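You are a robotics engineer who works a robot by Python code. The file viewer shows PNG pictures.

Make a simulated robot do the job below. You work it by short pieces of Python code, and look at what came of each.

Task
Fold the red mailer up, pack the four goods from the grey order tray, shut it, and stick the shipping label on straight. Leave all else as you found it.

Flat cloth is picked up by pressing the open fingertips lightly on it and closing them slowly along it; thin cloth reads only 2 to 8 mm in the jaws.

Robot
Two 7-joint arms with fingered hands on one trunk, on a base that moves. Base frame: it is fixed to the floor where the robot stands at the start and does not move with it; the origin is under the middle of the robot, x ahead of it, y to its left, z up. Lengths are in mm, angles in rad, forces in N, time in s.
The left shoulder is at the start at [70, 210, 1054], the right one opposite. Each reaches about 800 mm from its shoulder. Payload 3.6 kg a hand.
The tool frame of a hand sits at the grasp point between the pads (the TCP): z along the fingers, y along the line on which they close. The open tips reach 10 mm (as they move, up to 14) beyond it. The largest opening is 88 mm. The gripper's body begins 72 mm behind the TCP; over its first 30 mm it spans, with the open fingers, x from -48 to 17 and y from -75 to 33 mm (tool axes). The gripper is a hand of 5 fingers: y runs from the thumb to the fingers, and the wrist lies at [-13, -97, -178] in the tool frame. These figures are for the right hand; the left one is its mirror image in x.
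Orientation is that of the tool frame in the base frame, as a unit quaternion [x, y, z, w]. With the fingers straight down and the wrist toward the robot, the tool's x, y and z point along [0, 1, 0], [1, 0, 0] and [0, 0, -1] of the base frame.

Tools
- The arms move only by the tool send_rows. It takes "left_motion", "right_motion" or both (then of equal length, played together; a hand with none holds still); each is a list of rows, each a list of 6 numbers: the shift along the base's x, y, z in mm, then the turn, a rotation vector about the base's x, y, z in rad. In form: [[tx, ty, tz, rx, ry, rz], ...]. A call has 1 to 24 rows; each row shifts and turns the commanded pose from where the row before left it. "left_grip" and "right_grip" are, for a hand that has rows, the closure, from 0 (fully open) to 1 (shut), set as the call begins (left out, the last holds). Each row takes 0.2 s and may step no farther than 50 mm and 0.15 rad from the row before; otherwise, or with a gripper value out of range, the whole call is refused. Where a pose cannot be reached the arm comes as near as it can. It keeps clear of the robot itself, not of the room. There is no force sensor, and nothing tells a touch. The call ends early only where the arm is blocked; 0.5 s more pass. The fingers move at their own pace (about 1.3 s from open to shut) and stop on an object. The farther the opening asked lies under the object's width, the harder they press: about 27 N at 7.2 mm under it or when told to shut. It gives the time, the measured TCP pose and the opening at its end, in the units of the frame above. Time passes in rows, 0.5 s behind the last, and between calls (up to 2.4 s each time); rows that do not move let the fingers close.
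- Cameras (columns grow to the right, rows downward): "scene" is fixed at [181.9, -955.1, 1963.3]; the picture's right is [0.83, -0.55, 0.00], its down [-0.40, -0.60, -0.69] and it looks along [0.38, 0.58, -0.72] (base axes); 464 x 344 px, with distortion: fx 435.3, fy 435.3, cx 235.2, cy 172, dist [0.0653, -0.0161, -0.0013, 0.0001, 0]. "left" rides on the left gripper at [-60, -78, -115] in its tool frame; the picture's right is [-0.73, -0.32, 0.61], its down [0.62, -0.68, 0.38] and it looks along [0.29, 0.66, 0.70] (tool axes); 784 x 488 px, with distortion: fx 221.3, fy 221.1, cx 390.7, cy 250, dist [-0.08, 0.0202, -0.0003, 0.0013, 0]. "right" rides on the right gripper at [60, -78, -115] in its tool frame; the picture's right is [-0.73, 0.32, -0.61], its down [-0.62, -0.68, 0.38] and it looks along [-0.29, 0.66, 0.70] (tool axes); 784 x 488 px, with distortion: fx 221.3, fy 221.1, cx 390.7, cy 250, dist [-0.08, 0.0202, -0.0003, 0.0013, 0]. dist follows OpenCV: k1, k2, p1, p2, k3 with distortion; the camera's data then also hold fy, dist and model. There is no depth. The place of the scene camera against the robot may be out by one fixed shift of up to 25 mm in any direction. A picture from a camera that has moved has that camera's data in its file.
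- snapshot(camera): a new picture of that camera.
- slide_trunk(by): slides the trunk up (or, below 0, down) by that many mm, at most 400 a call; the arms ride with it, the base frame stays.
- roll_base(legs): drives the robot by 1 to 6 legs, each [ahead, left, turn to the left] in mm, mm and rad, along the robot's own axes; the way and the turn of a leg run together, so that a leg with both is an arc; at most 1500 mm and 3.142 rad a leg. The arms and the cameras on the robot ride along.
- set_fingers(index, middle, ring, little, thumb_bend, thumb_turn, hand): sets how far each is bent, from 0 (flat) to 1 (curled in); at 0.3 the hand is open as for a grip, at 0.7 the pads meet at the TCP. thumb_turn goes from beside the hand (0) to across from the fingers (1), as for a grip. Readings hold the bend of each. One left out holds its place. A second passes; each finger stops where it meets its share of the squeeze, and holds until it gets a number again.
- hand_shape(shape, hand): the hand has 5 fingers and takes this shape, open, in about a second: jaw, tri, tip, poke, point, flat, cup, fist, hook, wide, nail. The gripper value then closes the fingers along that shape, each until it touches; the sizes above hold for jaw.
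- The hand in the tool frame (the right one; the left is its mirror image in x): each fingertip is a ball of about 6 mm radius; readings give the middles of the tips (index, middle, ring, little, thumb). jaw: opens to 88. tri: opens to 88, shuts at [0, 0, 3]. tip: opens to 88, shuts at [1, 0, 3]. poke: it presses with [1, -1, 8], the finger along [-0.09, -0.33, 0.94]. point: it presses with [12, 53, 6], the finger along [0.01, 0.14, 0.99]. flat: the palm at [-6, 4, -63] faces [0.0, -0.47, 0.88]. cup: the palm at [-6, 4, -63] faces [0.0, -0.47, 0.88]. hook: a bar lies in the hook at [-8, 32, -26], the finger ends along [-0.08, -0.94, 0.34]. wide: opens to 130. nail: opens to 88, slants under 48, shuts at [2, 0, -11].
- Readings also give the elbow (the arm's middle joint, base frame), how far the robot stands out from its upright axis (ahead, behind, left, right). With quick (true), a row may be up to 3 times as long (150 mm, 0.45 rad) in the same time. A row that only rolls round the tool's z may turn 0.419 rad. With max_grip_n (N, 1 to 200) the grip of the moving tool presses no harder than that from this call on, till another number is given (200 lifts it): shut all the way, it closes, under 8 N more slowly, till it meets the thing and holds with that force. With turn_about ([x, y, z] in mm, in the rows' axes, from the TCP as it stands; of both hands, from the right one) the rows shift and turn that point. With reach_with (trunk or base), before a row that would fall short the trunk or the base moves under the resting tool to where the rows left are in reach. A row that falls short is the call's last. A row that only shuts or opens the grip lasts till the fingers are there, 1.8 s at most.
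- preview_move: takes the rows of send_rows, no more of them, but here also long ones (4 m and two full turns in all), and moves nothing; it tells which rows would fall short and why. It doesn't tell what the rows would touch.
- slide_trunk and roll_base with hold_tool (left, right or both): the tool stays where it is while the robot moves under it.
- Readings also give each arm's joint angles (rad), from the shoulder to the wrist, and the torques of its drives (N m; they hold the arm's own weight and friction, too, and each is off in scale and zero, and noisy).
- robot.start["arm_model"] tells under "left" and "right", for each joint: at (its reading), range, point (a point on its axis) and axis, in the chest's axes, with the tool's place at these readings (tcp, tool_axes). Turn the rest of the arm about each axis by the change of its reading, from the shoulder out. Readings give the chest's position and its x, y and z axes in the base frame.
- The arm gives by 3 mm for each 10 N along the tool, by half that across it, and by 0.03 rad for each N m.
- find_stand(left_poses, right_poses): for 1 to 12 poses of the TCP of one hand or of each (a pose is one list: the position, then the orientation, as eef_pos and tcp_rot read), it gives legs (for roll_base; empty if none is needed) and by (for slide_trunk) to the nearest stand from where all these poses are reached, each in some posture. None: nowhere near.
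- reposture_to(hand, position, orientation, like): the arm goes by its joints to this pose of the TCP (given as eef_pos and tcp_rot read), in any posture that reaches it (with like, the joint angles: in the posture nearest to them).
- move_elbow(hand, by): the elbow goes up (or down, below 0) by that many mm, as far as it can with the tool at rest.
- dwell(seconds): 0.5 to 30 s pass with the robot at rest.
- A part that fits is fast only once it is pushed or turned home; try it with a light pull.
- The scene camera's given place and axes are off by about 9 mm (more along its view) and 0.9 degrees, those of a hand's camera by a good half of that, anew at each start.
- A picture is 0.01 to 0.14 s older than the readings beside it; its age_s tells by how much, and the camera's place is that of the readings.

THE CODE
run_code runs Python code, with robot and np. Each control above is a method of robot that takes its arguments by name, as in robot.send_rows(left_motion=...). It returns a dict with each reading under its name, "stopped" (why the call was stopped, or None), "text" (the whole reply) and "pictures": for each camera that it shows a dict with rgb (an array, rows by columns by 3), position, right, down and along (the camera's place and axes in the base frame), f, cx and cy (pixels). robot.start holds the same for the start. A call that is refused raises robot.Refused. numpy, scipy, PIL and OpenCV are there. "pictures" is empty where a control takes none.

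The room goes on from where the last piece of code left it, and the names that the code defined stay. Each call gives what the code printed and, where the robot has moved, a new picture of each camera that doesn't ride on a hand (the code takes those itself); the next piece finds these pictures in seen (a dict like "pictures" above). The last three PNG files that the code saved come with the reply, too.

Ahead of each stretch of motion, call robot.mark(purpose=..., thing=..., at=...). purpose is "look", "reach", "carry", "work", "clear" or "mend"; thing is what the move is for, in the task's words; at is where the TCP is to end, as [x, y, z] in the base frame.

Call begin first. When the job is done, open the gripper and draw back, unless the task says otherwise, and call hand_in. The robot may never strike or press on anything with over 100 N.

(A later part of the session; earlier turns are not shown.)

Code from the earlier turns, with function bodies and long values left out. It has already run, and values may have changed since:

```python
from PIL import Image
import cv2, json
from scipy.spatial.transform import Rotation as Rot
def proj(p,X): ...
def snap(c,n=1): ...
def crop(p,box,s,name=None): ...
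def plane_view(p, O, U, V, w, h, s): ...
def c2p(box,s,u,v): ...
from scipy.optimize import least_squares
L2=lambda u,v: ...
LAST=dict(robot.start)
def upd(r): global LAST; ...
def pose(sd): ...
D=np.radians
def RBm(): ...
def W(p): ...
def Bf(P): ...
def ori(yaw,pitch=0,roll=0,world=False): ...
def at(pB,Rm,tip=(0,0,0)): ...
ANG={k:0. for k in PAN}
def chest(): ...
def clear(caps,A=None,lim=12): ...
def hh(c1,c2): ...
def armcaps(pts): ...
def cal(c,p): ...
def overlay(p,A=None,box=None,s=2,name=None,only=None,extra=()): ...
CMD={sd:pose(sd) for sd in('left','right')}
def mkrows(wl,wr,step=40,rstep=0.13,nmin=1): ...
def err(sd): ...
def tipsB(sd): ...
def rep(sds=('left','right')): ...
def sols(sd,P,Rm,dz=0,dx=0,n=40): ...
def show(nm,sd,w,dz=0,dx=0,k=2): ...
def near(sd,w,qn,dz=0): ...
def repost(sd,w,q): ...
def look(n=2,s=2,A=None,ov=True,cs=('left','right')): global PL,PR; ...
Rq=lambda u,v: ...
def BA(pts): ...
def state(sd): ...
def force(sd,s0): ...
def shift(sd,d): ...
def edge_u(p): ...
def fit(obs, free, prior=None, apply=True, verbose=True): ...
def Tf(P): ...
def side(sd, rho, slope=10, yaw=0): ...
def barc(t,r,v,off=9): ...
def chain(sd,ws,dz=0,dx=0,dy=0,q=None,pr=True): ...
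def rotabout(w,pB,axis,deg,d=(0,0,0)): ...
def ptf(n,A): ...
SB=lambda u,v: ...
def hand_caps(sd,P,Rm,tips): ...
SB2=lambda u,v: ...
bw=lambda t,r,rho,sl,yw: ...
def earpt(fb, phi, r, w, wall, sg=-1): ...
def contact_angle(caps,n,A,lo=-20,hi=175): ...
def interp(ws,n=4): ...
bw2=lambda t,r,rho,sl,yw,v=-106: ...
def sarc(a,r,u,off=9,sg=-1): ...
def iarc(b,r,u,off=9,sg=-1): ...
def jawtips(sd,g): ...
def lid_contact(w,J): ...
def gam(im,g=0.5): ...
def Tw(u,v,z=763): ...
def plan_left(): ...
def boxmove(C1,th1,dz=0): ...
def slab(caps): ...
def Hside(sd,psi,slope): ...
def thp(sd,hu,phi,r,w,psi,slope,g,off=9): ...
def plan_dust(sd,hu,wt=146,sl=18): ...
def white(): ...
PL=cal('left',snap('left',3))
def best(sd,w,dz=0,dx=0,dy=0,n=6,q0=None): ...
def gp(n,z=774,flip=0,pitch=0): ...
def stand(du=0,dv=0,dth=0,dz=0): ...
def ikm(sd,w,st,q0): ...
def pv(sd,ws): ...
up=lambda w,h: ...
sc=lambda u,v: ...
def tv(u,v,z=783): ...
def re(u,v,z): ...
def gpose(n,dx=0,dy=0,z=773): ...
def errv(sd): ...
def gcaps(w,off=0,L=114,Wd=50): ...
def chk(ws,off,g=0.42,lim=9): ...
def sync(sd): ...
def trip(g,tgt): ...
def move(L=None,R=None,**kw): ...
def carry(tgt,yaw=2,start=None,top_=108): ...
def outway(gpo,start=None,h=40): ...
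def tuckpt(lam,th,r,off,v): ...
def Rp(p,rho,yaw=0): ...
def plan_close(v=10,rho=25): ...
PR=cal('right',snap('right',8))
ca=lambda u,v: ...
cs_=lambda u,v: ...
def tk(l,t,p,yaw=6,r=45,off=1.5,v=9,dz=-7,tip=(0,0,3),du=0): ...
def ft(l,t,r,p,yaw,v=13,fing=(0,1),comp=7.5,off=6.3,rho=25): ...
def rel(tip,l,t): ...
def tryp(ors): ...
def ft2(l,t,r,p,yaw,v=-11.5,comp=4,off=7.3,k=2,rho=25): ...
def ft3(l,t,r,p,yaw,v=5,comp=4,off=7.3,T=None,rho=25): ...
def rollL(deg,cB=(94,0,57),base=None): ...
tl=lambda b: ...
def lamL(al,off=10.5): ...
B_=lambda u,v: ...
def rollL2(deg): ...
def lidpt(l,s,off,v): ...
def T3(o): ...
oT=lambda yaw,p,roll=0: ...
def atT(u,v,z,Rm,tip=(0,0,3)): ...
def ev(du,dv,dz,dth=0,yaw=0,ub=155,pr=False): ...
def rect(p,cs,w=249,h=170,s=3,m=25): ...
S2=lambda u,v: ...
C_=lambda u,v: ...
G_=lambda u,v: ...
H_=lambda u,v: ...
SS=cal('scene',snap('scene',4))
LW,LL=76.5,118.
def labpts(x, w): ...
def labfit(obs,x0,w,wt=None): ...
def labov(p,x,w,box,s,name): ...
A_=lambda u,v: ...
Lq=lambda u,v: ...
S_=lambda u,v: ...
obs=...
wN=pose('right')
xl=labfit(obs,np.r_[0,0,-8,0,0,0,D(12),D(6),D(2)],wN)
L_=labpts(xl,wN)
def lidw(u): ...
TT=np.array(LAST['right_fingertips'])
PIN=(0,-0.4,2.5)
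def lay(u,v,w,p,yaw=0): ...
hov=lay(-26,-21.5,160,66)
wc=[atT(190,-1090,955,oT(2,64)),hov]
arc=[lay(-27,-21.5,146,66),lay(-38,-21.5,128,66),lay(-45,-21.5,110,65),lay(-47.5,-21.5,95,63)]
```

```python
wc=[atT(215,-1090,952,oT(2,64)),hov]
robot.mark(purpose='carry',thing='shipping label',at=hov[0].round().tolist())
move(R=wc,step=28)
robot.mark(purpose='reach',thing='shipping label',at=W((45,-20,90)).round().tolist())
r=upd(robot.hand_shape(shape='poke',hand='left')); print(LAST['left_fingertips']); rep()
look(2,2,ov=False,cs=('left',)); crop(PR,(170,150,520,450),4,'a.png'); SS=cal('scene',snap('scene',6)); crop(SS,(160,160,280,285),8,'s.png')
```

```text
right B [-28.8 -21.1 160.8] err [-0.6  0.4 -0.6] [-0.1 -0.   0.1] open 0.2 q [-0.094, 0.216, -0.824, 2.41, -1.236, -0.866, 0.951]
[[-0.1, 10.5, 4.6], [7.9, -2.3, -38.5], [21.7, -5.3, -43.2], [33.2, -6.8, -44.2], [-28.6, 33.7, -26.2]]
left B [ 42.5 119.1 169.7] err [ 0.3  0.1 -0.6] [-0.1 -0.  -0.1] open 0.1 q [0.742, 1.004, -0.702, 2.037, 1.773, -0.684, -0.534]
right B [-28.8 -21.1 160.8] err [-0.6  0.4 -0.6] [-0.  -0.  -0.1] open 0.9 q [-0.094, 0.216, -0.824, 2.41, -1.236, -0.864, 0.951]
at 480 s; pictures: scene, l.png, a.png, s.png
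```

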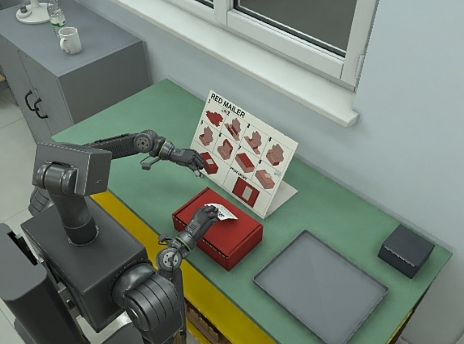

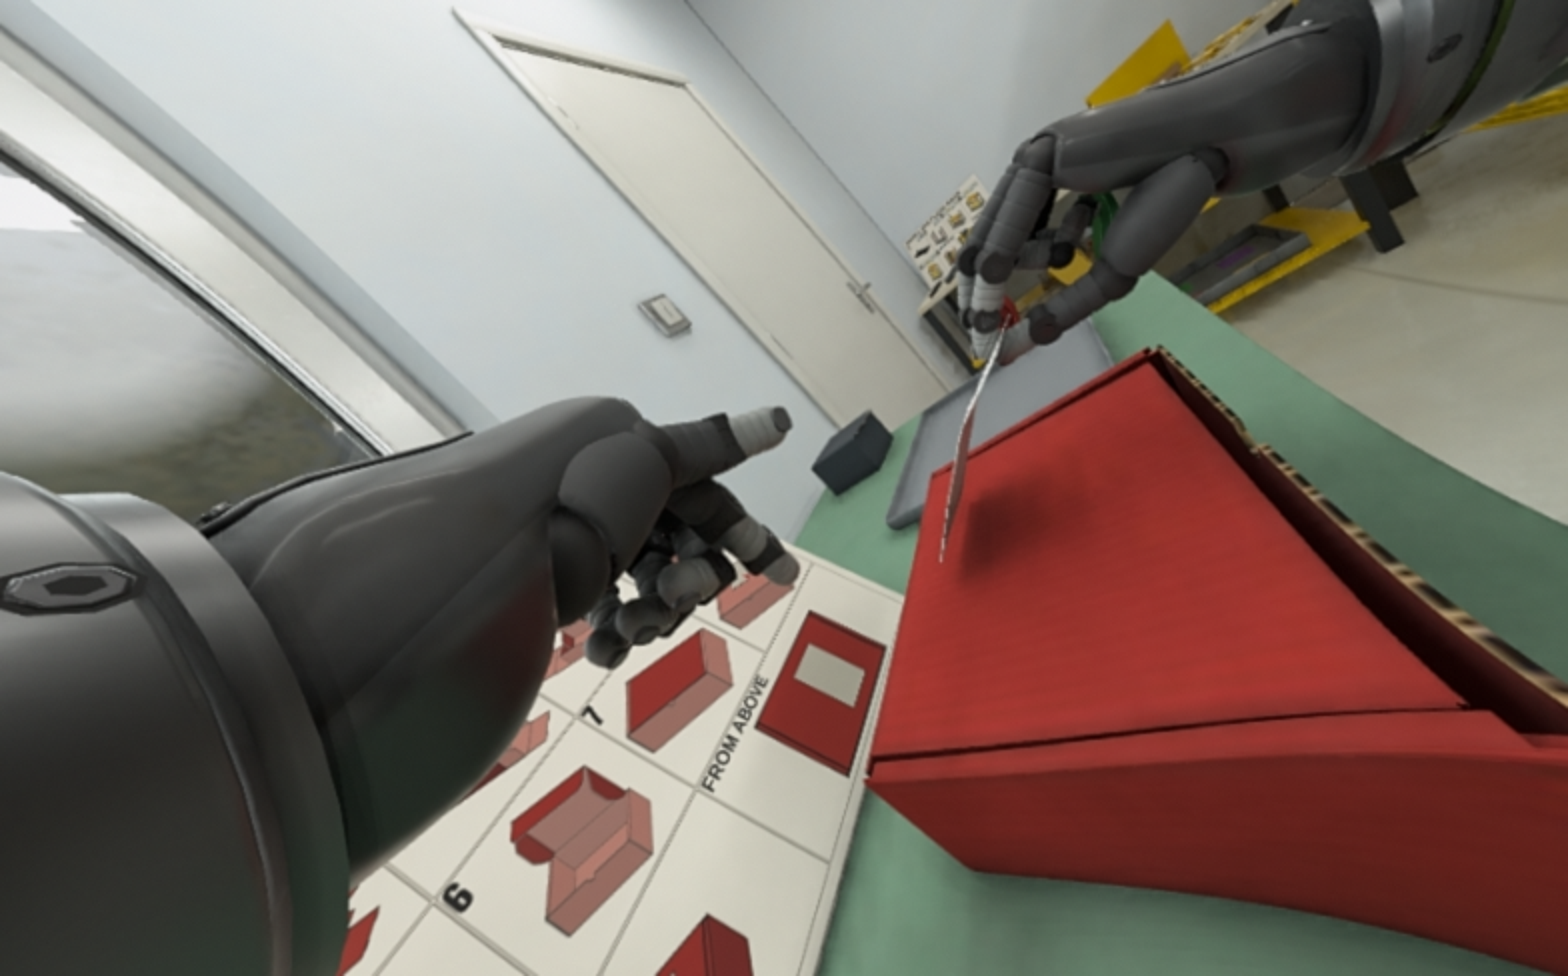

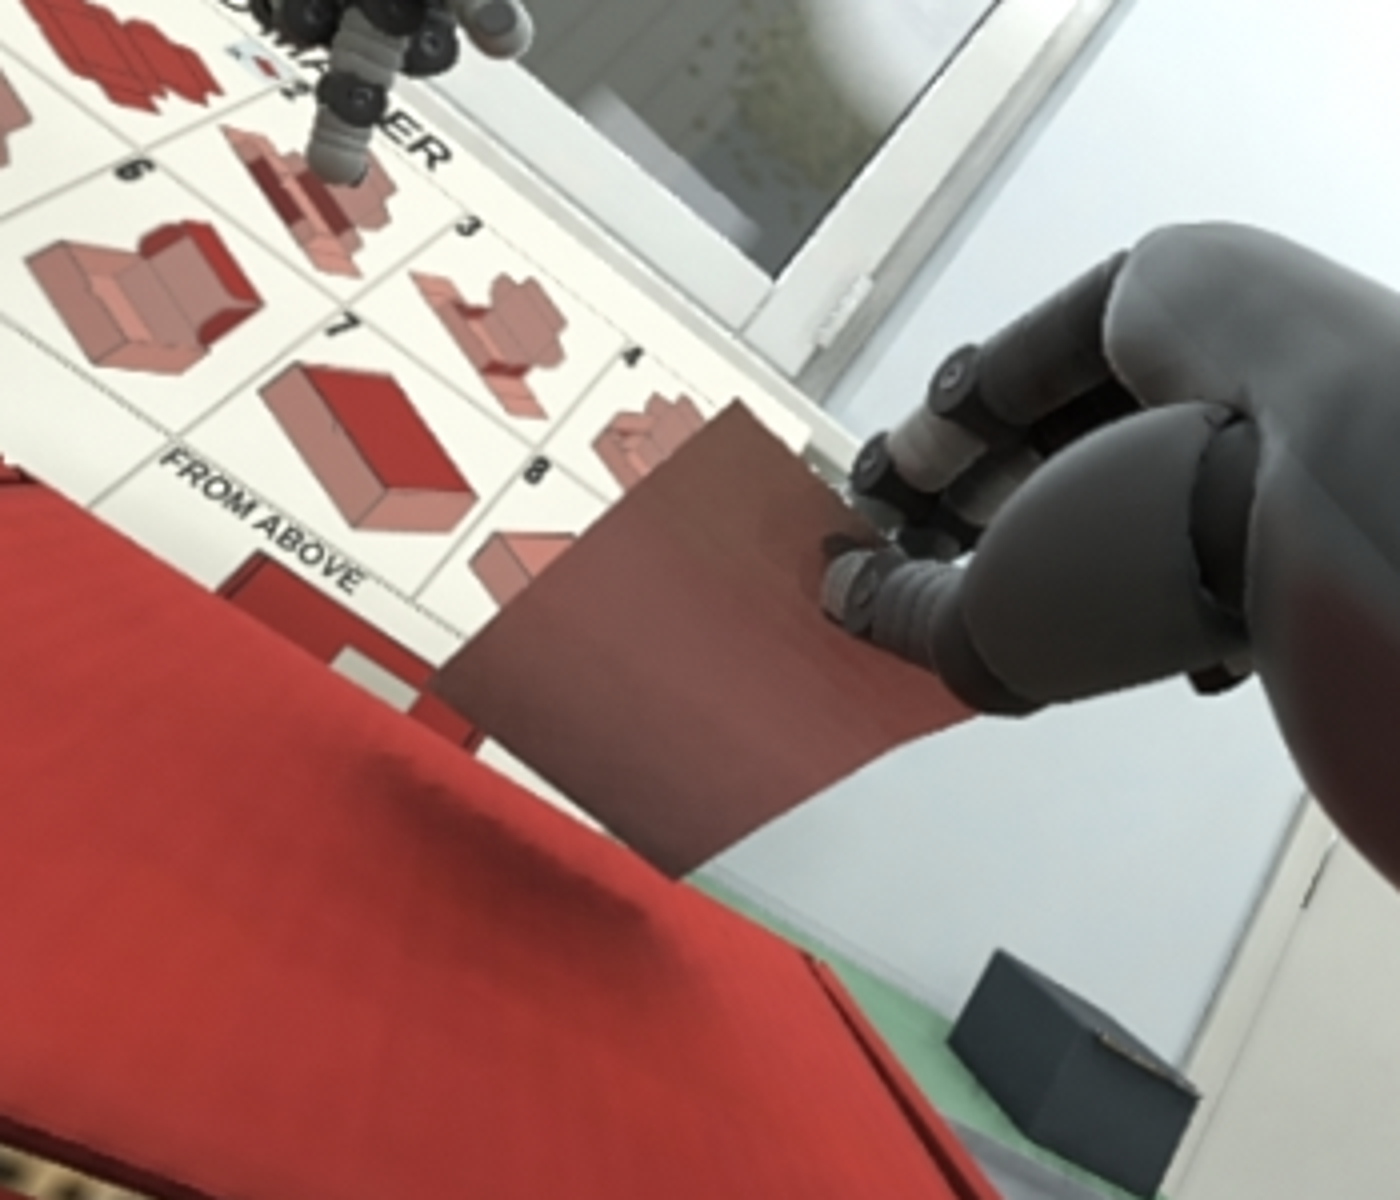

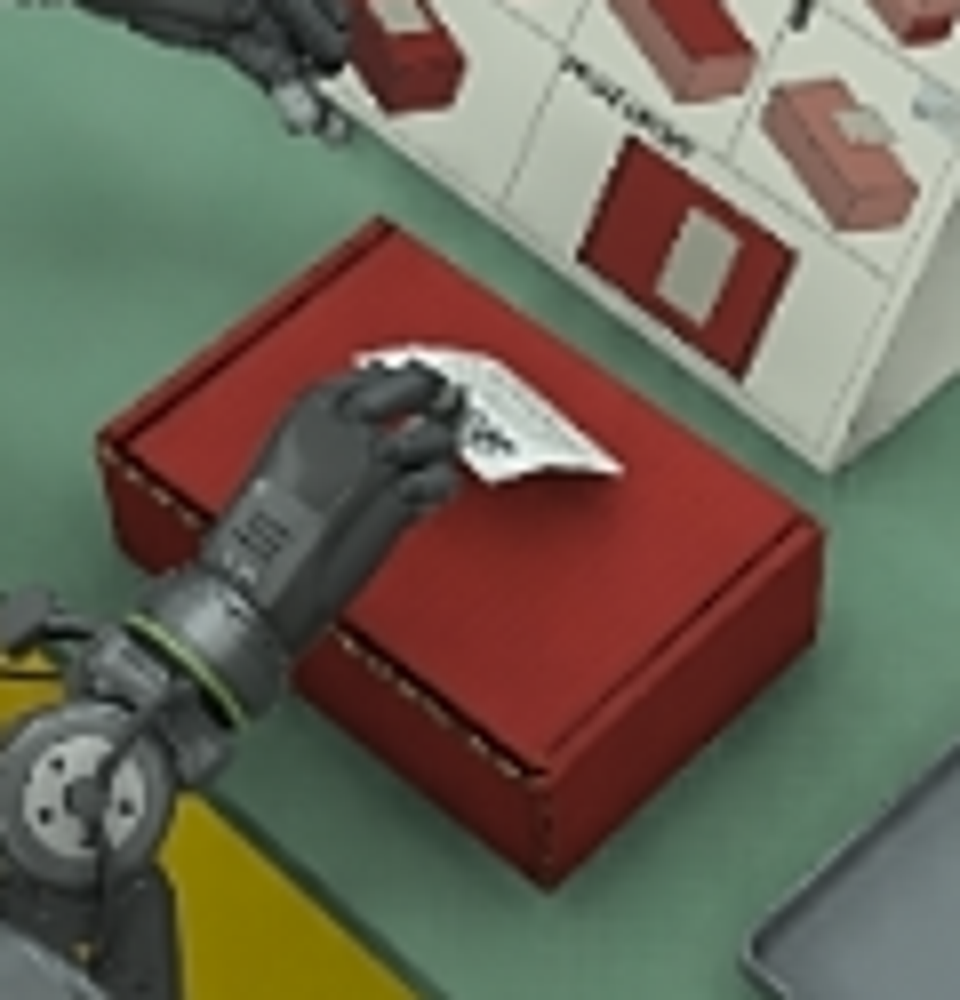

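```python
A_=lambda u,v:c2p((170,150,520,450),4,u,v); S_=lambda u,v:c2p((160,160,280,285),8,u,v)
res={}
for nm,o in dict(NL=[(PR,A_(738,397)),(PL,L2(1008,315))],NLs=[(PR,A_(738,397)),(SS,S_(355,357))],FL=[(PR,A_(428,682)),(PL,L2(941,562))],FLs=[(PR,A_(428,682)),(SS,S_(485,355))],FRs=[(PR,A_(677,880)),(SS,S_(625,470))],KRs=[(PR,A_(900,747)),(SS,S_(548,467))],
  lidBR=[(PR,A_(806,955)),(PL,L2(932,477))],lidBRs=[(PR,A_(806,955)),(SS,S_(803,518))],lidBL=[(PR,A_(28,482)),(PL,L2(872,757))],lidBLs=[(PR,A_(28,482)),(SS,S_(398,230))]).items():
    X,e=T3(o); print(nm,Bf(X).round(1),e)
def lidview(p,wz=76.5,s=3,name=None,u0_=-100,u1_=100,v0_=-140,v1_=140):
    RB=RBm(); im=plane_view(p,W((u1_,v1_,wz)),-RB[:,1],-RB[:,0],v1_-v0_,u1_-u0_,s).copy()
    for u in range(-80,81,40):
        for v in range(-120,121,40): cv2.drawMarker(im,(int((v1_-v)*s),int((u1_-u)*s)),(255,255,0),cv2.MARKER_CROSS,7,1)
    if name: Image.fromarray(im).save(name)
    return im
lidview(PR,s=4,name='a.png'); lidview(PL,s=4,name='l.png'); lidview(SS,s=4,name='s.png');
```

```text
NL [-41.4  18.8 170.8] [np.float64(7.9), np.float64(6.4)]
NLs [-33.3  18.6 167.8] [np.float64(0.2), np.float64(0.1)]
FL [48.4 21.7 91.3] [np.float64(0.9), np.float64(0.7)]
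FLs [44.1 23.3 94. ] [np.float64(2.1), np.float64(0.5)]
FRs [ 44.2 -53.2  84.2] [np.float64(0.1), np.float64(0.0)]
KRs [ -5.7 -57.1 138. ] [np.float64(1.3), np.float64(0.3)]
lidBR [  81.3 -118.3   75.3] [np.float64(0.4), np.float64(0.2)]
lidBRs [  80.  -118.    74.7] [np.float64(0.7), np.float64(0.3)]
lidBL [ 83.1 116.9  75. ] [np.float64(1.4), np.float64(1.2)]
lidBLs [ 84.6 116.8  73.2] [np.float64(1.5), np.float64(0.4)]
at 480 s; pictures: a.png, l.png, s.png
```

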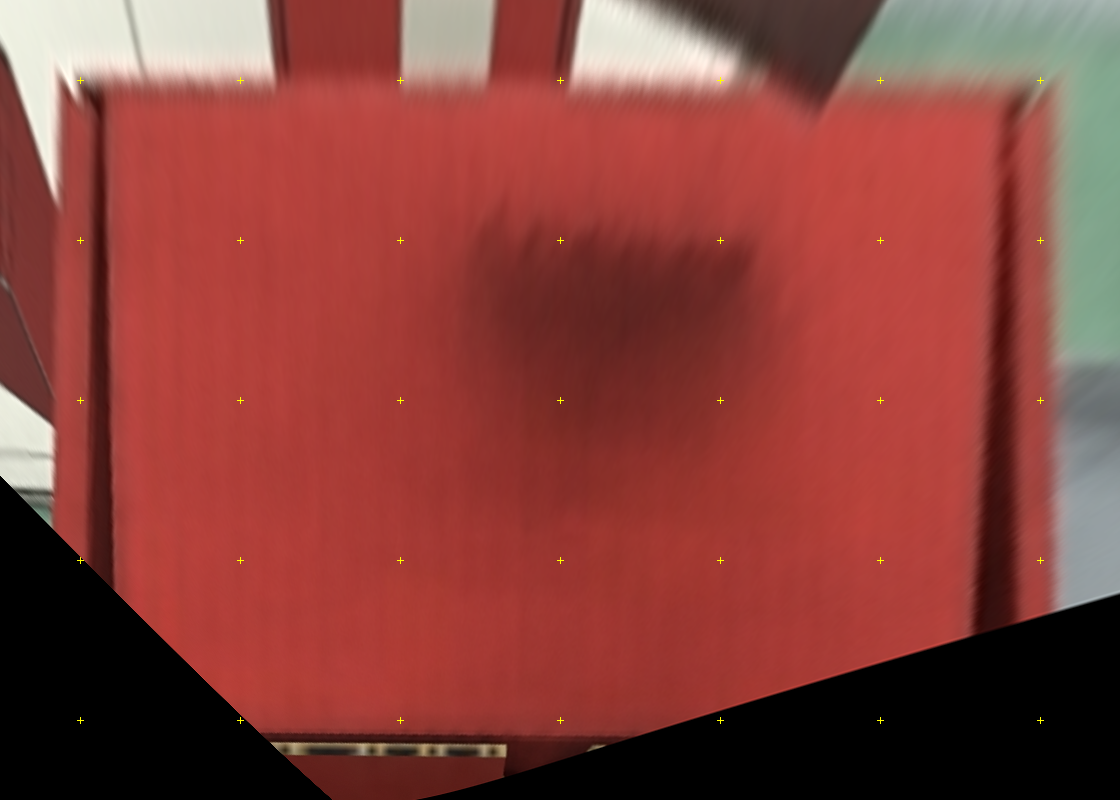

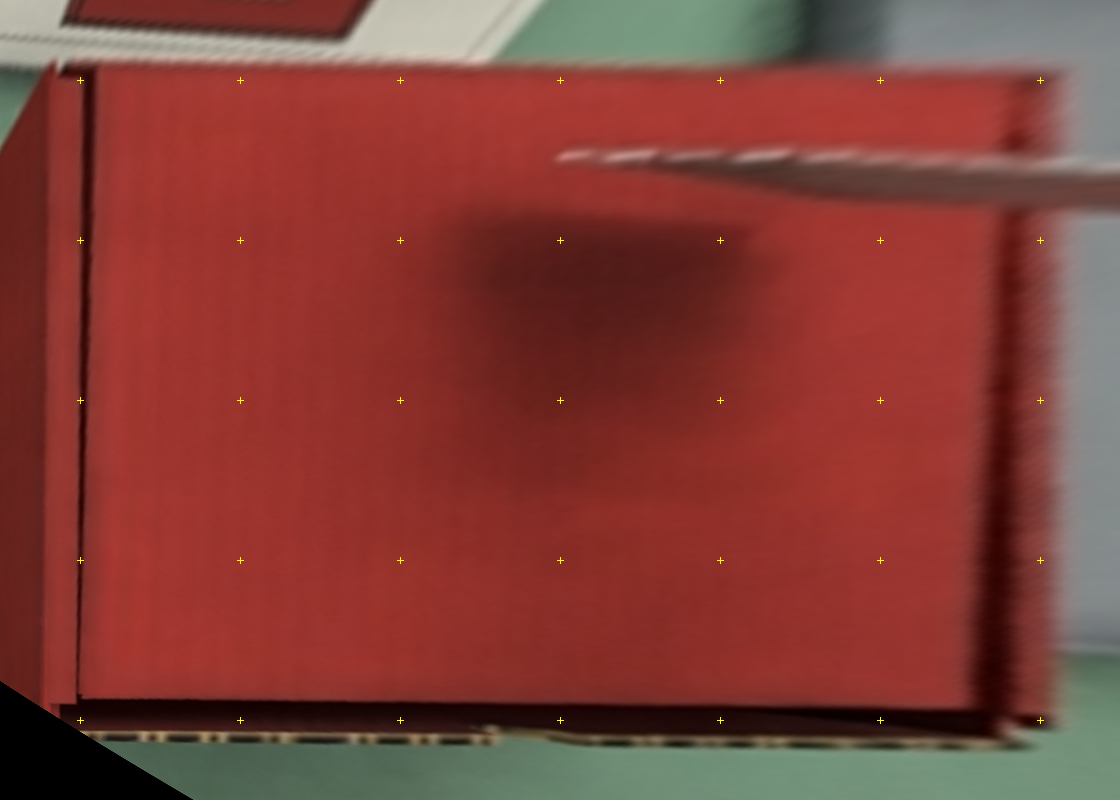

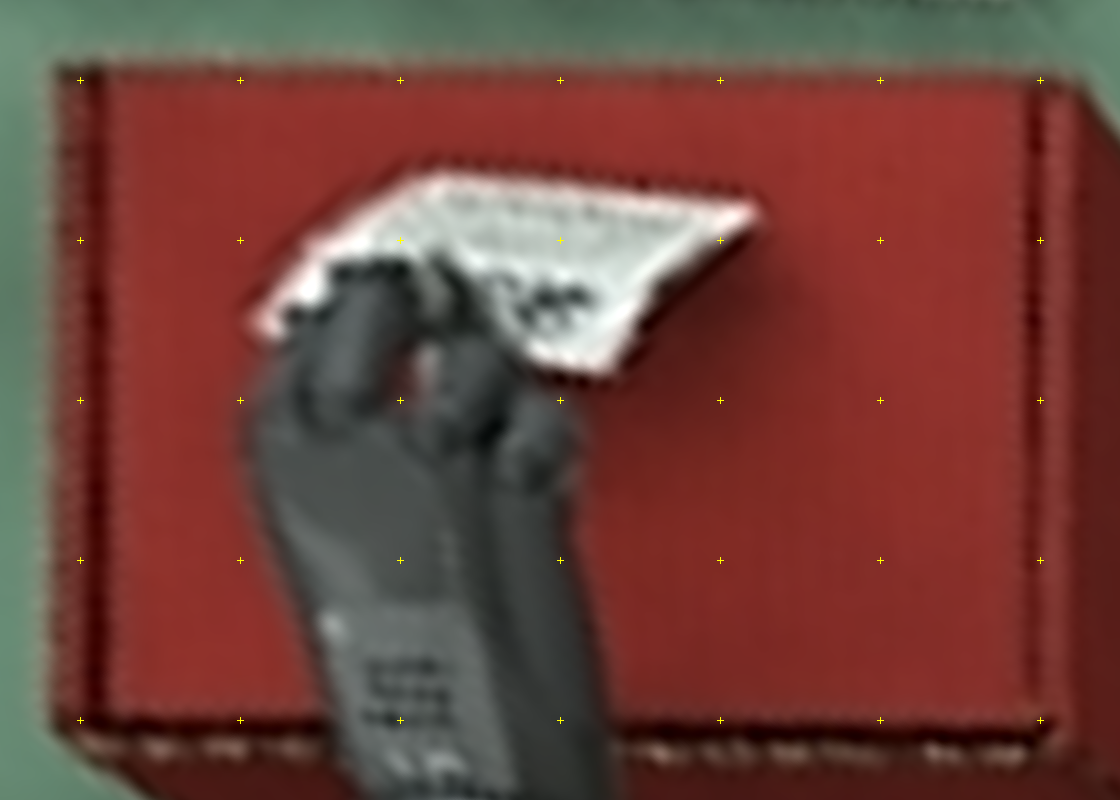

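```python
print(LAST['right_fingertips'],LAST['right_bend'])
PR1=PR; look(3,2,ov=False,cs=()); SS=cal('scene',snap('scene',8))
crop(PR,(255,235,435,385),7,'a.png'); crop(PL,(440,135,540,295),7,'l.png'); crop(SS,(195,192,247,228),20,'s.png')
```

```text
[[7.1, 4.2, 2.9], [-6.7, 3.9, 2.5], [-21.1, -3.4, -54.9], [-31.7, -5.5, -59.0], [1.4, -4.0, 1.5]] [0.7, 0.71, 1.0, 1.0, 0.71, 1.0]
at 480 s; pictures: a.png, l.png, s.png
```

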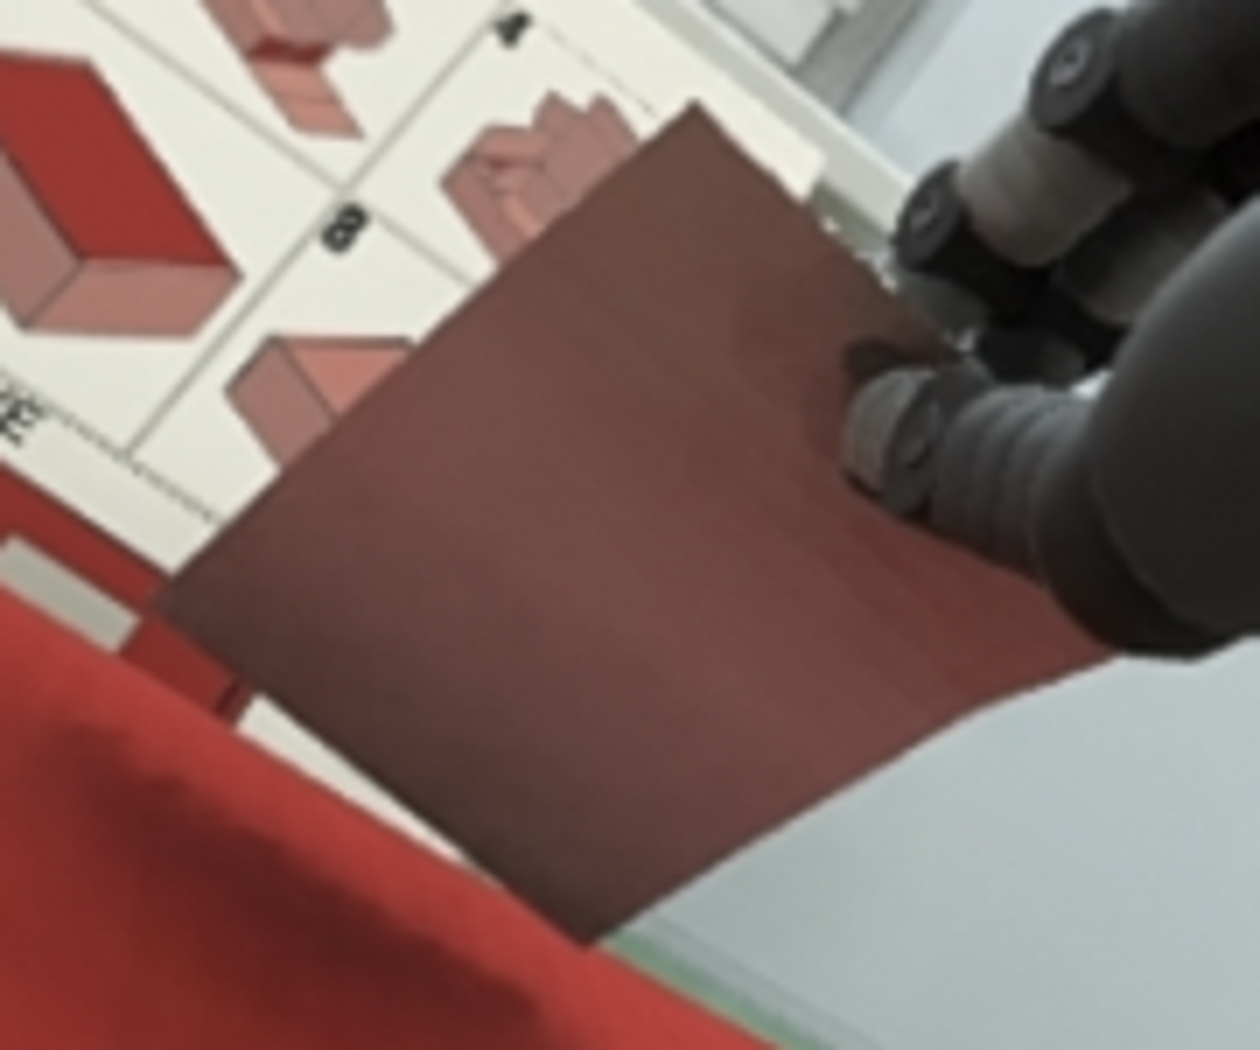

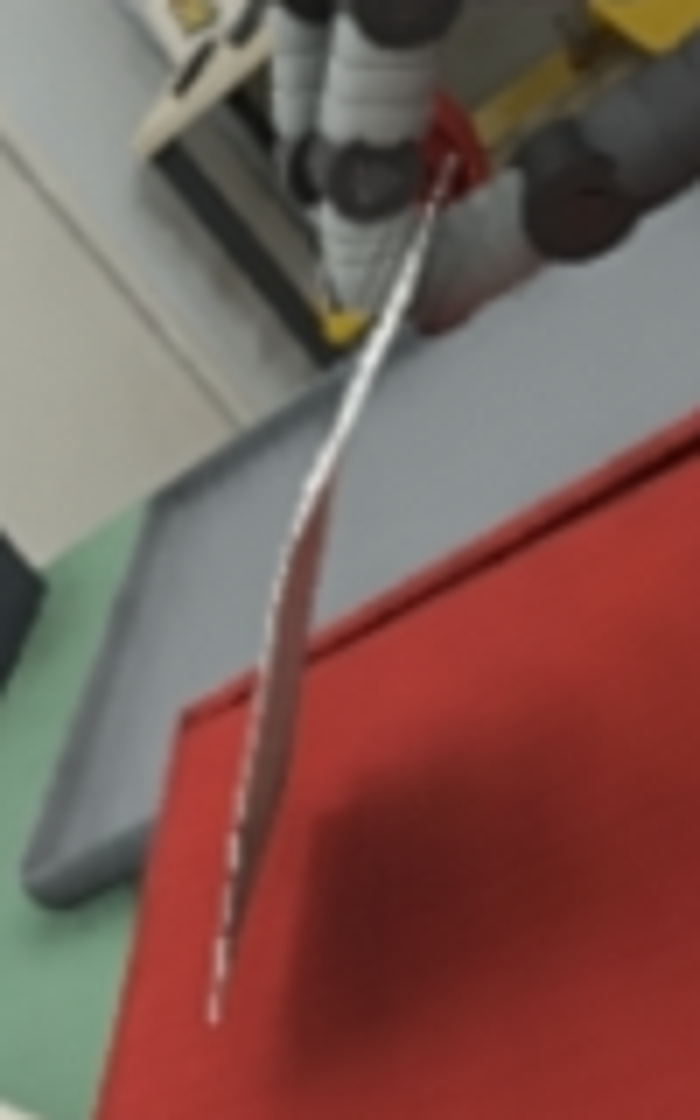

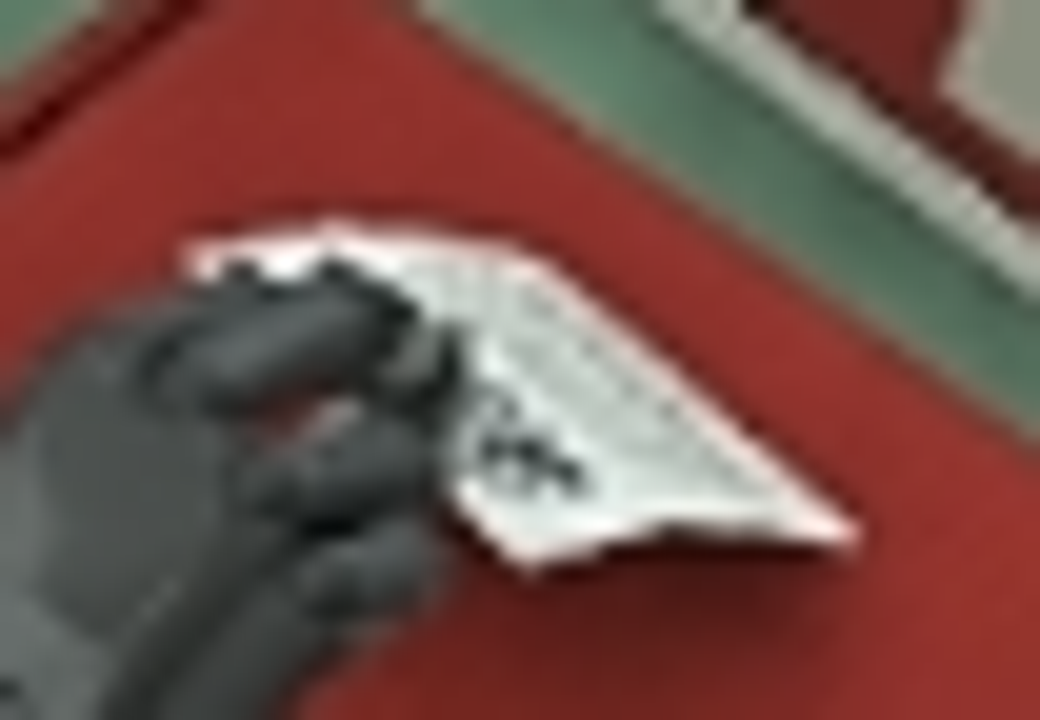

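```python
def labpts(x,w):
    P,Rm=w; Q=Rm@Rot.from_rotvec(x[3:6]).as_matrix(); c=P+Rm@x[:3]; out=[]; a=0; sg=[x[8],(x[9]-x[8])/2,(x[9]-x[8])/2]
    for k in range(4):
        out.append([c+Q[:,0]*LW/2,c-Q[:,0]*LW/2])
        if k<3:
            if k>0: a+=x[5+k]
            c=c+sg[k]*(Q[:,2]*np.cos(a)-Q[:,1]*np.sin(a))
    return np.array(out)
def labfit(obs,x0,w):
    def f(x):
        L_=labpts(x,w); r=[(proj(p,L_[i,j])[0]-np.array(uv))*k for p,uv,i,j,k in obs]
        return np.r_[np.concatenate(r),(x[6:8]-x0[6:8])*3,(x[:3]-x0[:3])*0.1,(x[8:]-x0[8:])*0.2]
    s=least_squares(f,x0,loss='soft_l1'); print('pos',s.x[:3].round(1),'rot',np.degrees(s.x[3:6]).round(1),'bend',np.degrees(s.x[6:8]).round(1),s.x[8:].round(1),'res',np.linalg.norm(f(s.x)[:2*len(obs)].reshape(-1,2),axis=1).round(1)); return s.x
A_=lambda u,v:c2p((255,235,435,385),7,u,v); Lq=lambda u,v:c2p((440,135,540,295),7,u,v); S_=lambda u,v:c2p((195,192,247,228),20,u,v)
oR=[(PR,A_(697,98),0,0,1),(PR,A_(152,602),3,0,1),(PR,A_(585,947),3,1,1),(PR,A_(985,708),1,1,0.6)]
oL=[(PL,Lq(212,1028),3,0,0.6),(PL,Lq(288,785),3,1,0.5),(PL,Lq(290,535),1,0,0.3)]
oS=[(SS,S_(175,250),0,0,1),(SS,S_(530,580),0,1,1),(SS,S_(868,535),3,1,1),(SS,S_(530,248),3,0,0.7),(SS,S_(680,530),1,1,0.6)]
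wN=pose('right'); x0=np.r_[0,0,-8,0,0,0,D(16),D(3),39,117]
for o in (oR+oL+oS,oR+oS,oR+oL):
    xl=labfit(o,x0,wN); L_=labpts(xl,wN); B=np.array([[Bf(q) for q in r_] for r_ in L_]); e=B[0,0]-B[0,1]
    print(B[[0,3]].reshape(4,3).round(1).tolist(),'hinge dir yaw',np.degrees(np.arctan2(-e[0],e[1])).round(1),'roll',np.degrees(np.arcsin(e[2]/LW)).round(1))
xl=labfit(oR+oL+oS,x0,wN)
```

```text
pos [ 2.1 -0.7 -8.7] rot [7.8 0.1 6.5] bend [14.4  2.6] [ 38.5 115.1] res [0.3 1.2 0.5 0.5 0.5 0.4 1.  0.4 1.1 0.1 0.6 0.6]
[[-35.0, 18.9, 167.6], [-39.0, -57.1, 159.8], [49.5, 22.3, 91.0], [45.5, -53.7, 83.2]] hinge dir yaw -3.0 roll 5.8
pos [ 2.  -0.6 -8.5] rot [ 6.9 -0.2  6.9] bend [15.4  2.9] [ 39.8 116. ] res [0.2 0.7 0.5 0.1 0.4 1.1 0.4 0.8 0.6]
[[-34.5, 18.9, 167.7], [-39.1, -57.0, 159.7], [51.0, 21.8, 91.1], [46.4, -54.2, 83.1]] hinge dir yaw -3.5 roll 6.0
pos [ 2.3 -1.1 -9.4] rot [ 7.3 -0.   6.5] bend [14.7  2.6] [ 39.  115.9] res [0.1 1.1 0.5 0.6 0.6 0.5 0.9]
[[-35.8, 19.2, 167.4], [-39.9, -56.8, 159.8], [49.8, 22.2, 90.9], [45.7, -53.8, 83.3]] hinge dir yaw -3.1 roll 5.7
pos [ 2.1 -0.7 -8.7] rot [7.8 0.1 6.5] bend [14.4  2.6] [ 38.5 115.1] res [0.3 1.2 0.5 0.5 0.5 0.4 1.  0.4 1.1 0.1 0.6 0.6]
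at 480 s; pictures: none, as the robot has not moved
```

```python
def lay2(u,w,p,v=-22.3,yaw=-0.5,roll=-6.5): return at((u,v,w),ori(yaw,p)@Rot.from_rotvec([0,0,D(roll)]).as_matrix(),PIN)
wa=lay2(-19,153,66)
L_=labpts(xl,wa); print(np.array([[Bf(q) for q in r_] for r_ in L_])[[0,3]].reshape(4,3).round(1))
robot.mark(purpose='carry',thing='shipping label',at=lay2(-44.5,94,62)[0].round().tolist())
move(R=[lay2(-20,158,66),wa],step=5,rstep=0.05)
print(LAST['right_fingertips'],LAST['left_fingertips'])
look(3,2,ov=False,cs=()); SS=cal('scene',snap('scene',8))
crop(PR,(255,235,435,385),7,'a.png'); crop(PL,(440,135,540,295),7,'l.png'); crop(SS,(195,192,247,228),20,'s.png')
```

```text
[[-28.9  18.  157. ]
 [-30.  -58.4 157.2]
 [ 55.5  16.7  80.3]
 [ 54.4 -59.8  80.4]]
right B [-20.8 -21.2 155. ] err [0.3 1.1 0.6] [0. 0. 0.] open 0.0 q [-0.059, 0.271, -0.81, 2.4, -1.159, -0.834, 0.876]
[[7.1, 4.2, 2.9], [-6.9, 4.2, 2.8], [-21.1, -3.4, -54.9], [-31.7, -5.5, -59.0], [0.8, -3.8, 2.0]] [[-3.9, -10.3, -2.5], [7.0, -3.5, -39.1], [20.5, -6.2, -45.6], [30.8, -6.5, -51.1], [-13.4, 5.2, -32.5]]
at 482 s; pictures: scene, a.png, l.png, s.png
```

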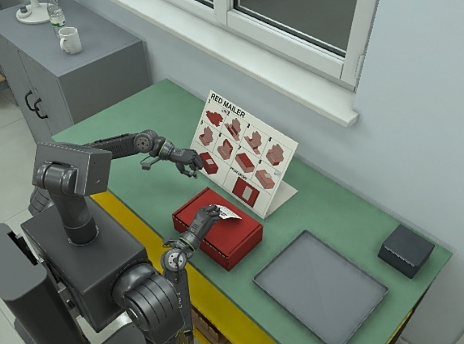

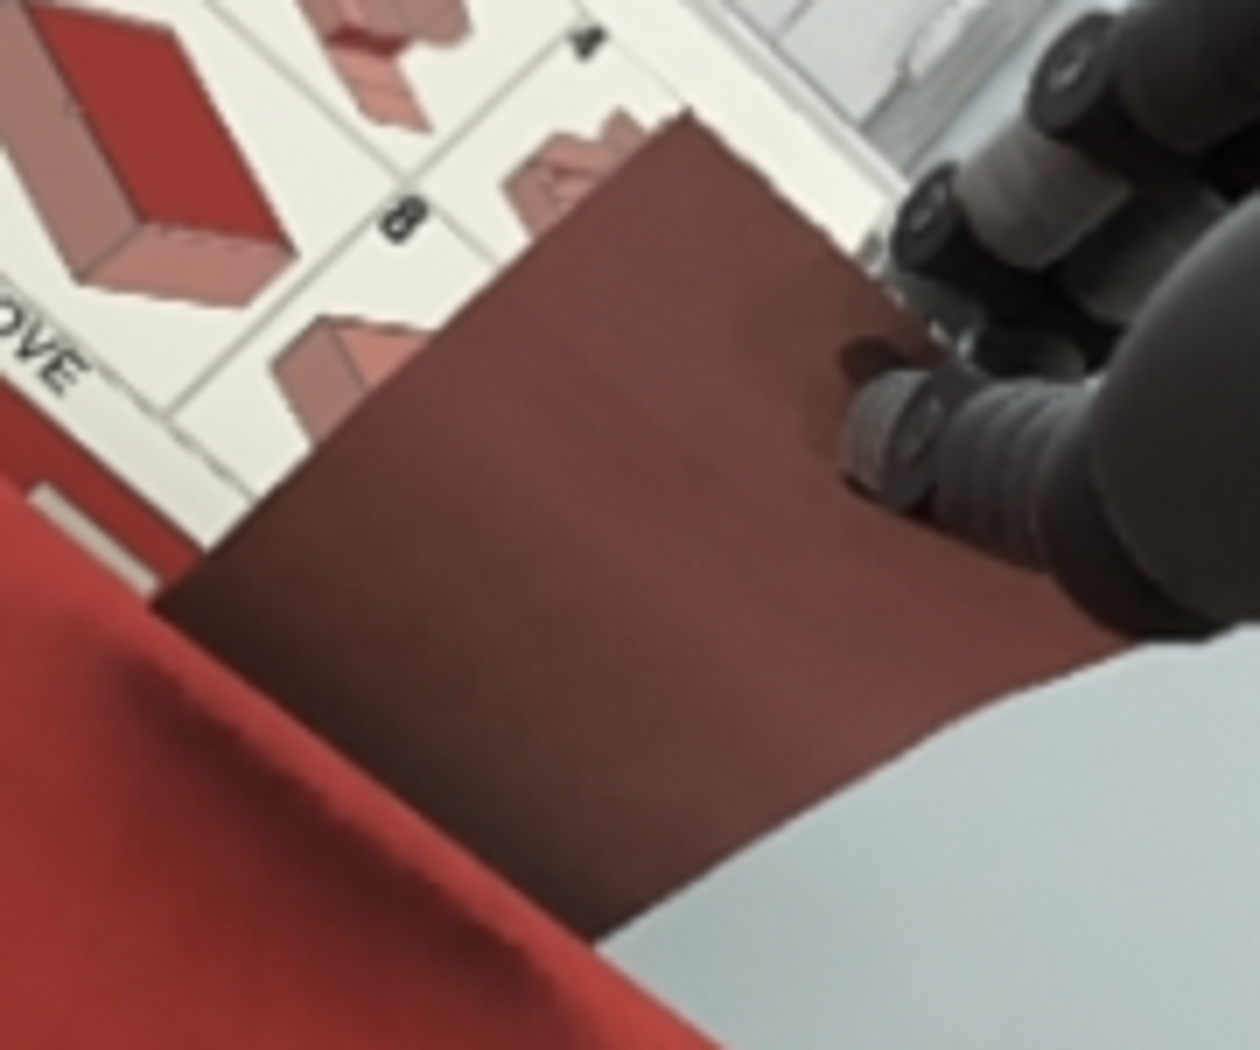

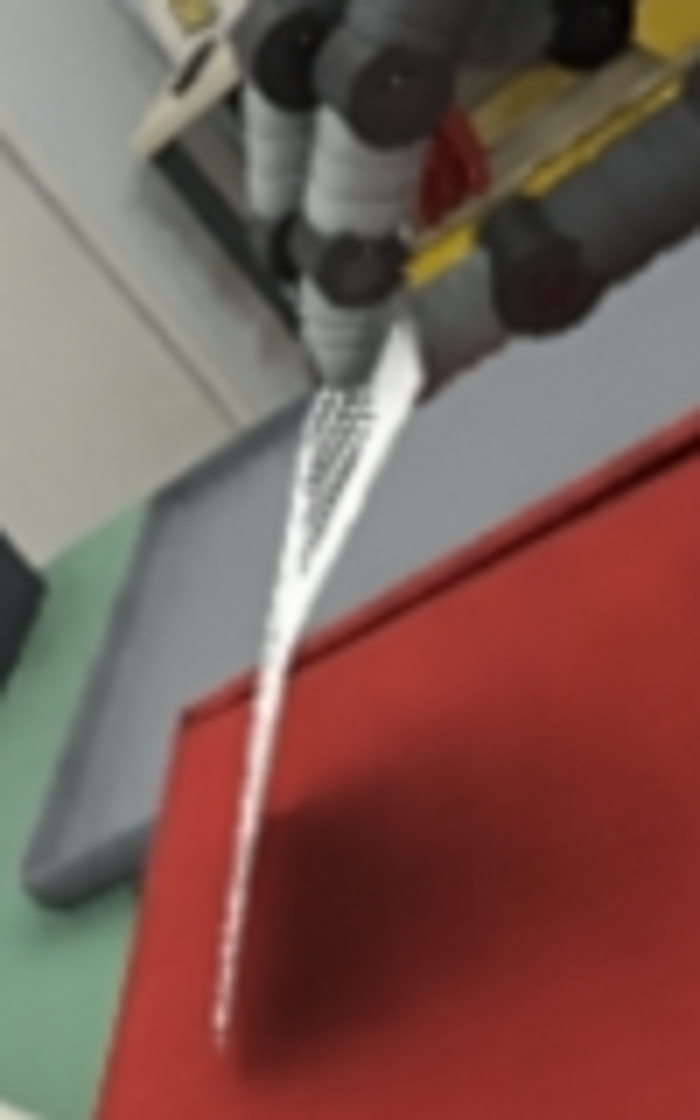

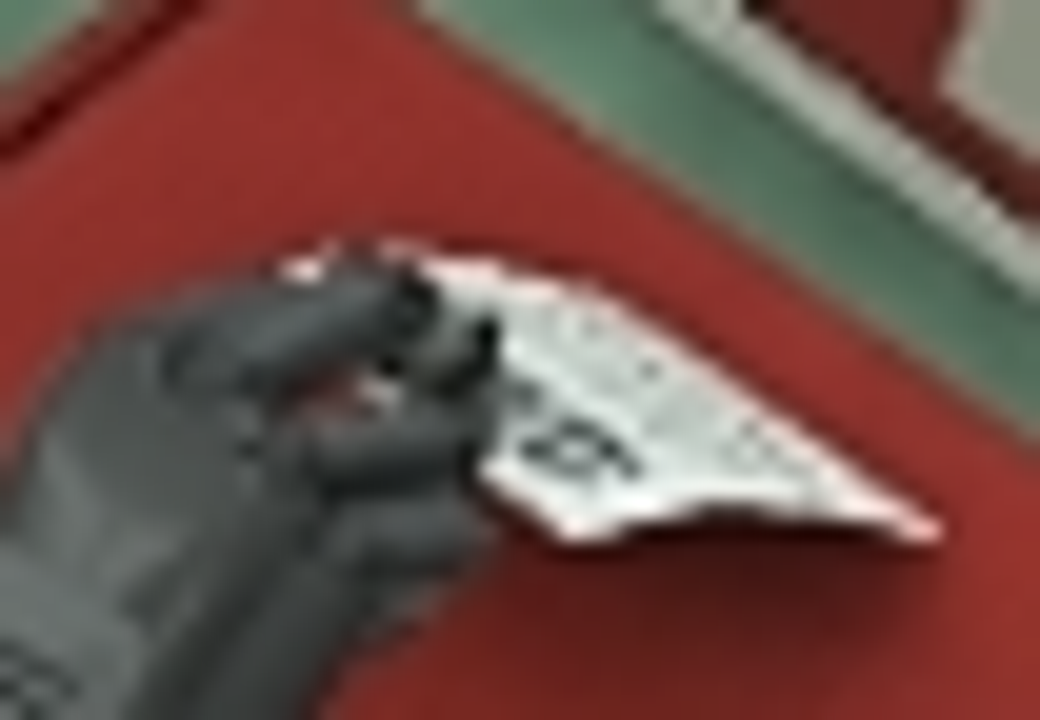

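```python
oR=[(PR,A_(690,108),0,0,1),(PR,A_(150,602),3,0,1),(PR,A_(593,942),3,1,1),(PR,A_(1000,698),1,1,0.6)]
oL=[(PL,Lq(218,1055),3,0,0.6),(PL,Lq(422,378),0,0,0.4)]
oS=[(SS,S_(275,262),0,0,0.6),(SS,S_(578,550),0,1,1),(SS,S_(948,535),3,1,1),(SS,S_(600,283),3,0,0.6),(SS,S_(715,512),1,1,0.6)]
wN=pose('right')
for o in (oR+oL+oS,oR+oS,oR+oL):
    x_=labfit(o,x0,wN); L_=labpts(x_,wN); B=np.array([[Bf(q) for q in r_] for r_ in L_]); e=B[0,0]-B[0,1]
    print(B[[0,3]].reshape(4,3).round(1).tolist(),'hinge dir yaw',np.degrees(np.arctan2(-e[0],e[1])).round(1),'roll',np.degrees(np.arcsin(e[2]/LW)).round(1))
print(LAST['left_fingertips'],LAST['left_bend'])
```

```text
pos [ 0.4 -1.5 -6.6] rot [6.2 0.  5.9] bend [15.6  3.6] [ 36.9 113.9] res [0.1 0.2 0.5 0.1 0.6 0.2 1.6 0.6 0.4 0.2 0.6]
[[-27.1, 17.3, 155.8], [-27.8, -59.2, 156.7], [56.7, 15.7, 80.4], [56.0, -60.8, 81.3]] hinge dir yaw -0.5 roll -0.6
pos [ 0.5 -1.8 -6.8] rot [ 5.7 -0.2  6.1] bend [15.7  3.3] [ 37.2 115.3] res [0.  0.1 0.3 0.1 1.7 0.5 0.5 0.4 0.6]
[[-27.3, 17.4, 155.8], [-28.3, -59.1, 156.5], [58.2, 15.5, 80.2], [57.2, -61.0, 81.0]] hinge dir yaw -0.8 roll -0.6
pos [ 0.4 -1.4 -6.6] rot [6.  0.1 5.7] bend [15.9  3.8] [ 37.3 114.1] res [0.2 0.3 0.4 0.2 0.5 0.2]
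[[-27.2, 17.3, 155.8], [-27.7, -59.2, 156.9], [56.6, 15.7, 80.3], [56.2, -60.7, 81.4]] hinge dir yaw -0.3 roll -0.8
[[-3.9, -10.3, -2.5], [7.0, -3.5, -39.1], [20.5, -6.2, -45.6], [30.8, -6.5, -51.1], [-13.4, 5.2, -32.5]] [0.75, 0.93, 0.95, 0.96, 1.0, 0.87]
at 482 s; pictures: none, as the robot has not moved
```

```python
arc=[lay2(-19.3,148.5,66,v=-21.3),lay2(-30.3,135.5,65,v=-21.3),lay2(-38.6,120.5,64,v=-21.3),lay2(-43,105.5,63,v=-21.3),lay2(-44.3,94.5,62,v=-21.3)]
RLp=ori(-68,35); TP=np.array([-1,-1,2.])
def pk(u,v,w,Rm=None,tip=None): return at((u,v,w),RLp if Rm is None else Rm,TP if tip is None else tip)
P0=Bf(CMD['left'][0]); wl=[pk(*(P0+(np.array([37,-20,108])-P0)*np.array([f,f,f**1.3]))) for f in (0.1,0.35,0.62,0.87,1)]
def capd(c1,c2):
    m=(1e9,)
    for n1,a,b,r in c1:
        A=a+(b-a)*np.linspace(0,1,7)[:,None]
        for n2,c,d,s in c2:
            C=c+(d-c)*np.linspace(0,1,7)[:,None]; m=min(m,(round(np.linalg.norm(A[:,None]-C,axis=2).min()-r-s),n1,n2))
    return m
TT=np.array(LAST['right_fingertips']); TLp=LAST['left_fingertips']
for a,b in zip(wl+[pk(37,-20,83),pk(0,-20,82)],arc+[arc[-1]]*2): print(capd(hand_caps('left',*a,TLp),hand_caps('right',*b,TT)),clear(hand_caps('right',*b,TT),ANG,lim=8),clear(hand_caps('left',*a,TLp),ANG,lim=12))
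print(pv('right',arc)[:50]); print(pv('left',wl+[pk(37,-20,80),pk(0,-20,80),pk(-40,-20,80)])[:50]); chain('left',wl+[pk(37,-20,80),pk(-40,-20,80)]);
```

```text
(120, 'f0', 'f0') {} {}
(99, 'f0', 'f0') {} {}
(77, 't0', 't0') {} {}
(62, 't4', 't0') {} {}
(55, 'th', 't0') {('th', 'front'): 6, ('t4', 'front'): 7} {}
(49, 't4', 't0') {('th', 'front'): 6, ('t4', 'front'): 7} {('t0', 'lid'): 2}
(16, 't4', 't0') {('th', 'front'): 6, ('t4', 'front'): 7} {('t0', 'lid'): 3}
every row is in reach
right fingertips at the last
every row is in reach
left fingertips at the last 
[ 0.77  0.97 -0.73  2.03  1.73 -0.69 -0.5 ] err 0.0 0.0 mg 0.49 elb [-101. -396.] 947.0 wr [ 113. -581.] 1023.0
[ 0.8   0.89 -0.81  2.03  1.58 -0.65 -0.39] err 0.0 0.0 mg 0.48 elb [ -84. -412.] 937.0 wr [ 113. -616.] 1010.0
[ 0.81  0.79 -0.89  2.02  1.41 -0.62 -0.27] err 0.0 0.0 mg 0.49 elb [ -68. -434.] 923.0 wr [ 114. -653.] 992.0
[ 0.81  0.69 -0.95  1.99  1.26 -0.6  -0.19] err 0.0 0.0 mg 0.53 elb [ -55. -458.] 908.0 wr [ 114. -688.] 974.0
[ 0.8   0.64 -0.97  1.96  1.18 -0.59 -0.16] err 0.0 0.0 mg 0.55 elb [ -50. -472.] 899.0 wr [ 114. -706.] 963.0
[ 0.76  0.64 -1.    1.92  1.19 -0.54 -0.22] err 0.0 0.0 mg 0.59 elb [ -57. -473.] 890.0 wr [ 114. -706.] 935.0
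[ 0.59  0.7  -0.97  2.21  0.86 -0.6   0.06] err 0.0 0.0 mg 0.3 elb [ -95. -457.] 872.0 wr [  37. -710.] 935.0
at 482 s; pictures: scene
```

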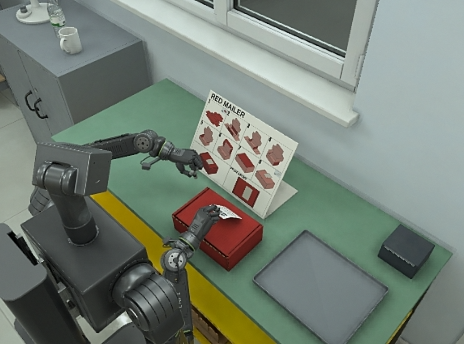

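```python
robot.mark(purpose='carry',thing='shipping label',at=arc[-1][0].round().tolist())
move(L=wl,R=arc,step=14)
print(LAST['right_fingertips'],LAST['left_fingertips'],LAST['left_bend']); print(tipsB('left')[0],tipsB('right'))
look(2,2,ov=False,cs=('left',)); SS=cal('scene',snap('scene',8))
lidview(PL,wz=76,s=4,name='a.png'); lidview(SS,wz=76,s=4,name='s.png');
```

```text
left B [ 37.5 -19.7 108.3] err [-0.3 -0.4 -1.9] [ 0.   0.  -0.1] open 0.1 q [0.766, 0.625, -0.939, 1.969, 1.171, -0.614, -0.169]
right B [-45.4 -22.5  96.6] err [ 0.9 -1.2  0.6] [-0.1 -0.1 -0. ] open 0.0 q [-0.188, 0.323, -0.84, 2.335, -1.335, -0.817, 1.07]
[[7.1, 4.2, 2.9], [-6.9, 4.2, 2.8], [-21.1, -3.4, -54.9], [-31.7, -5.5, -59.0], [1.6, -3.4, 2.1]] [[-4.6, -11.8, -3.3], [7.0, -3.5, -39.1], [20.5, -6.2, -45.6], [30.8, -6.5, -51.1], [-13.4, 5.2, -32.5]] [0.76, 0.93, 0.95, 0.96, 1.0, 0.87]
[ 29.  -10.7 104.2] [[-41.2 -15.   98.2]
 [-40.7 -28.9  99.7]
 [-94.6 -43.3 121.4]
 [-98.7 -54.1 122.6]
 [-45.2 -21.3  92.5]]
at 485 s; pictures: scene, l.png, a.png, s.png
```

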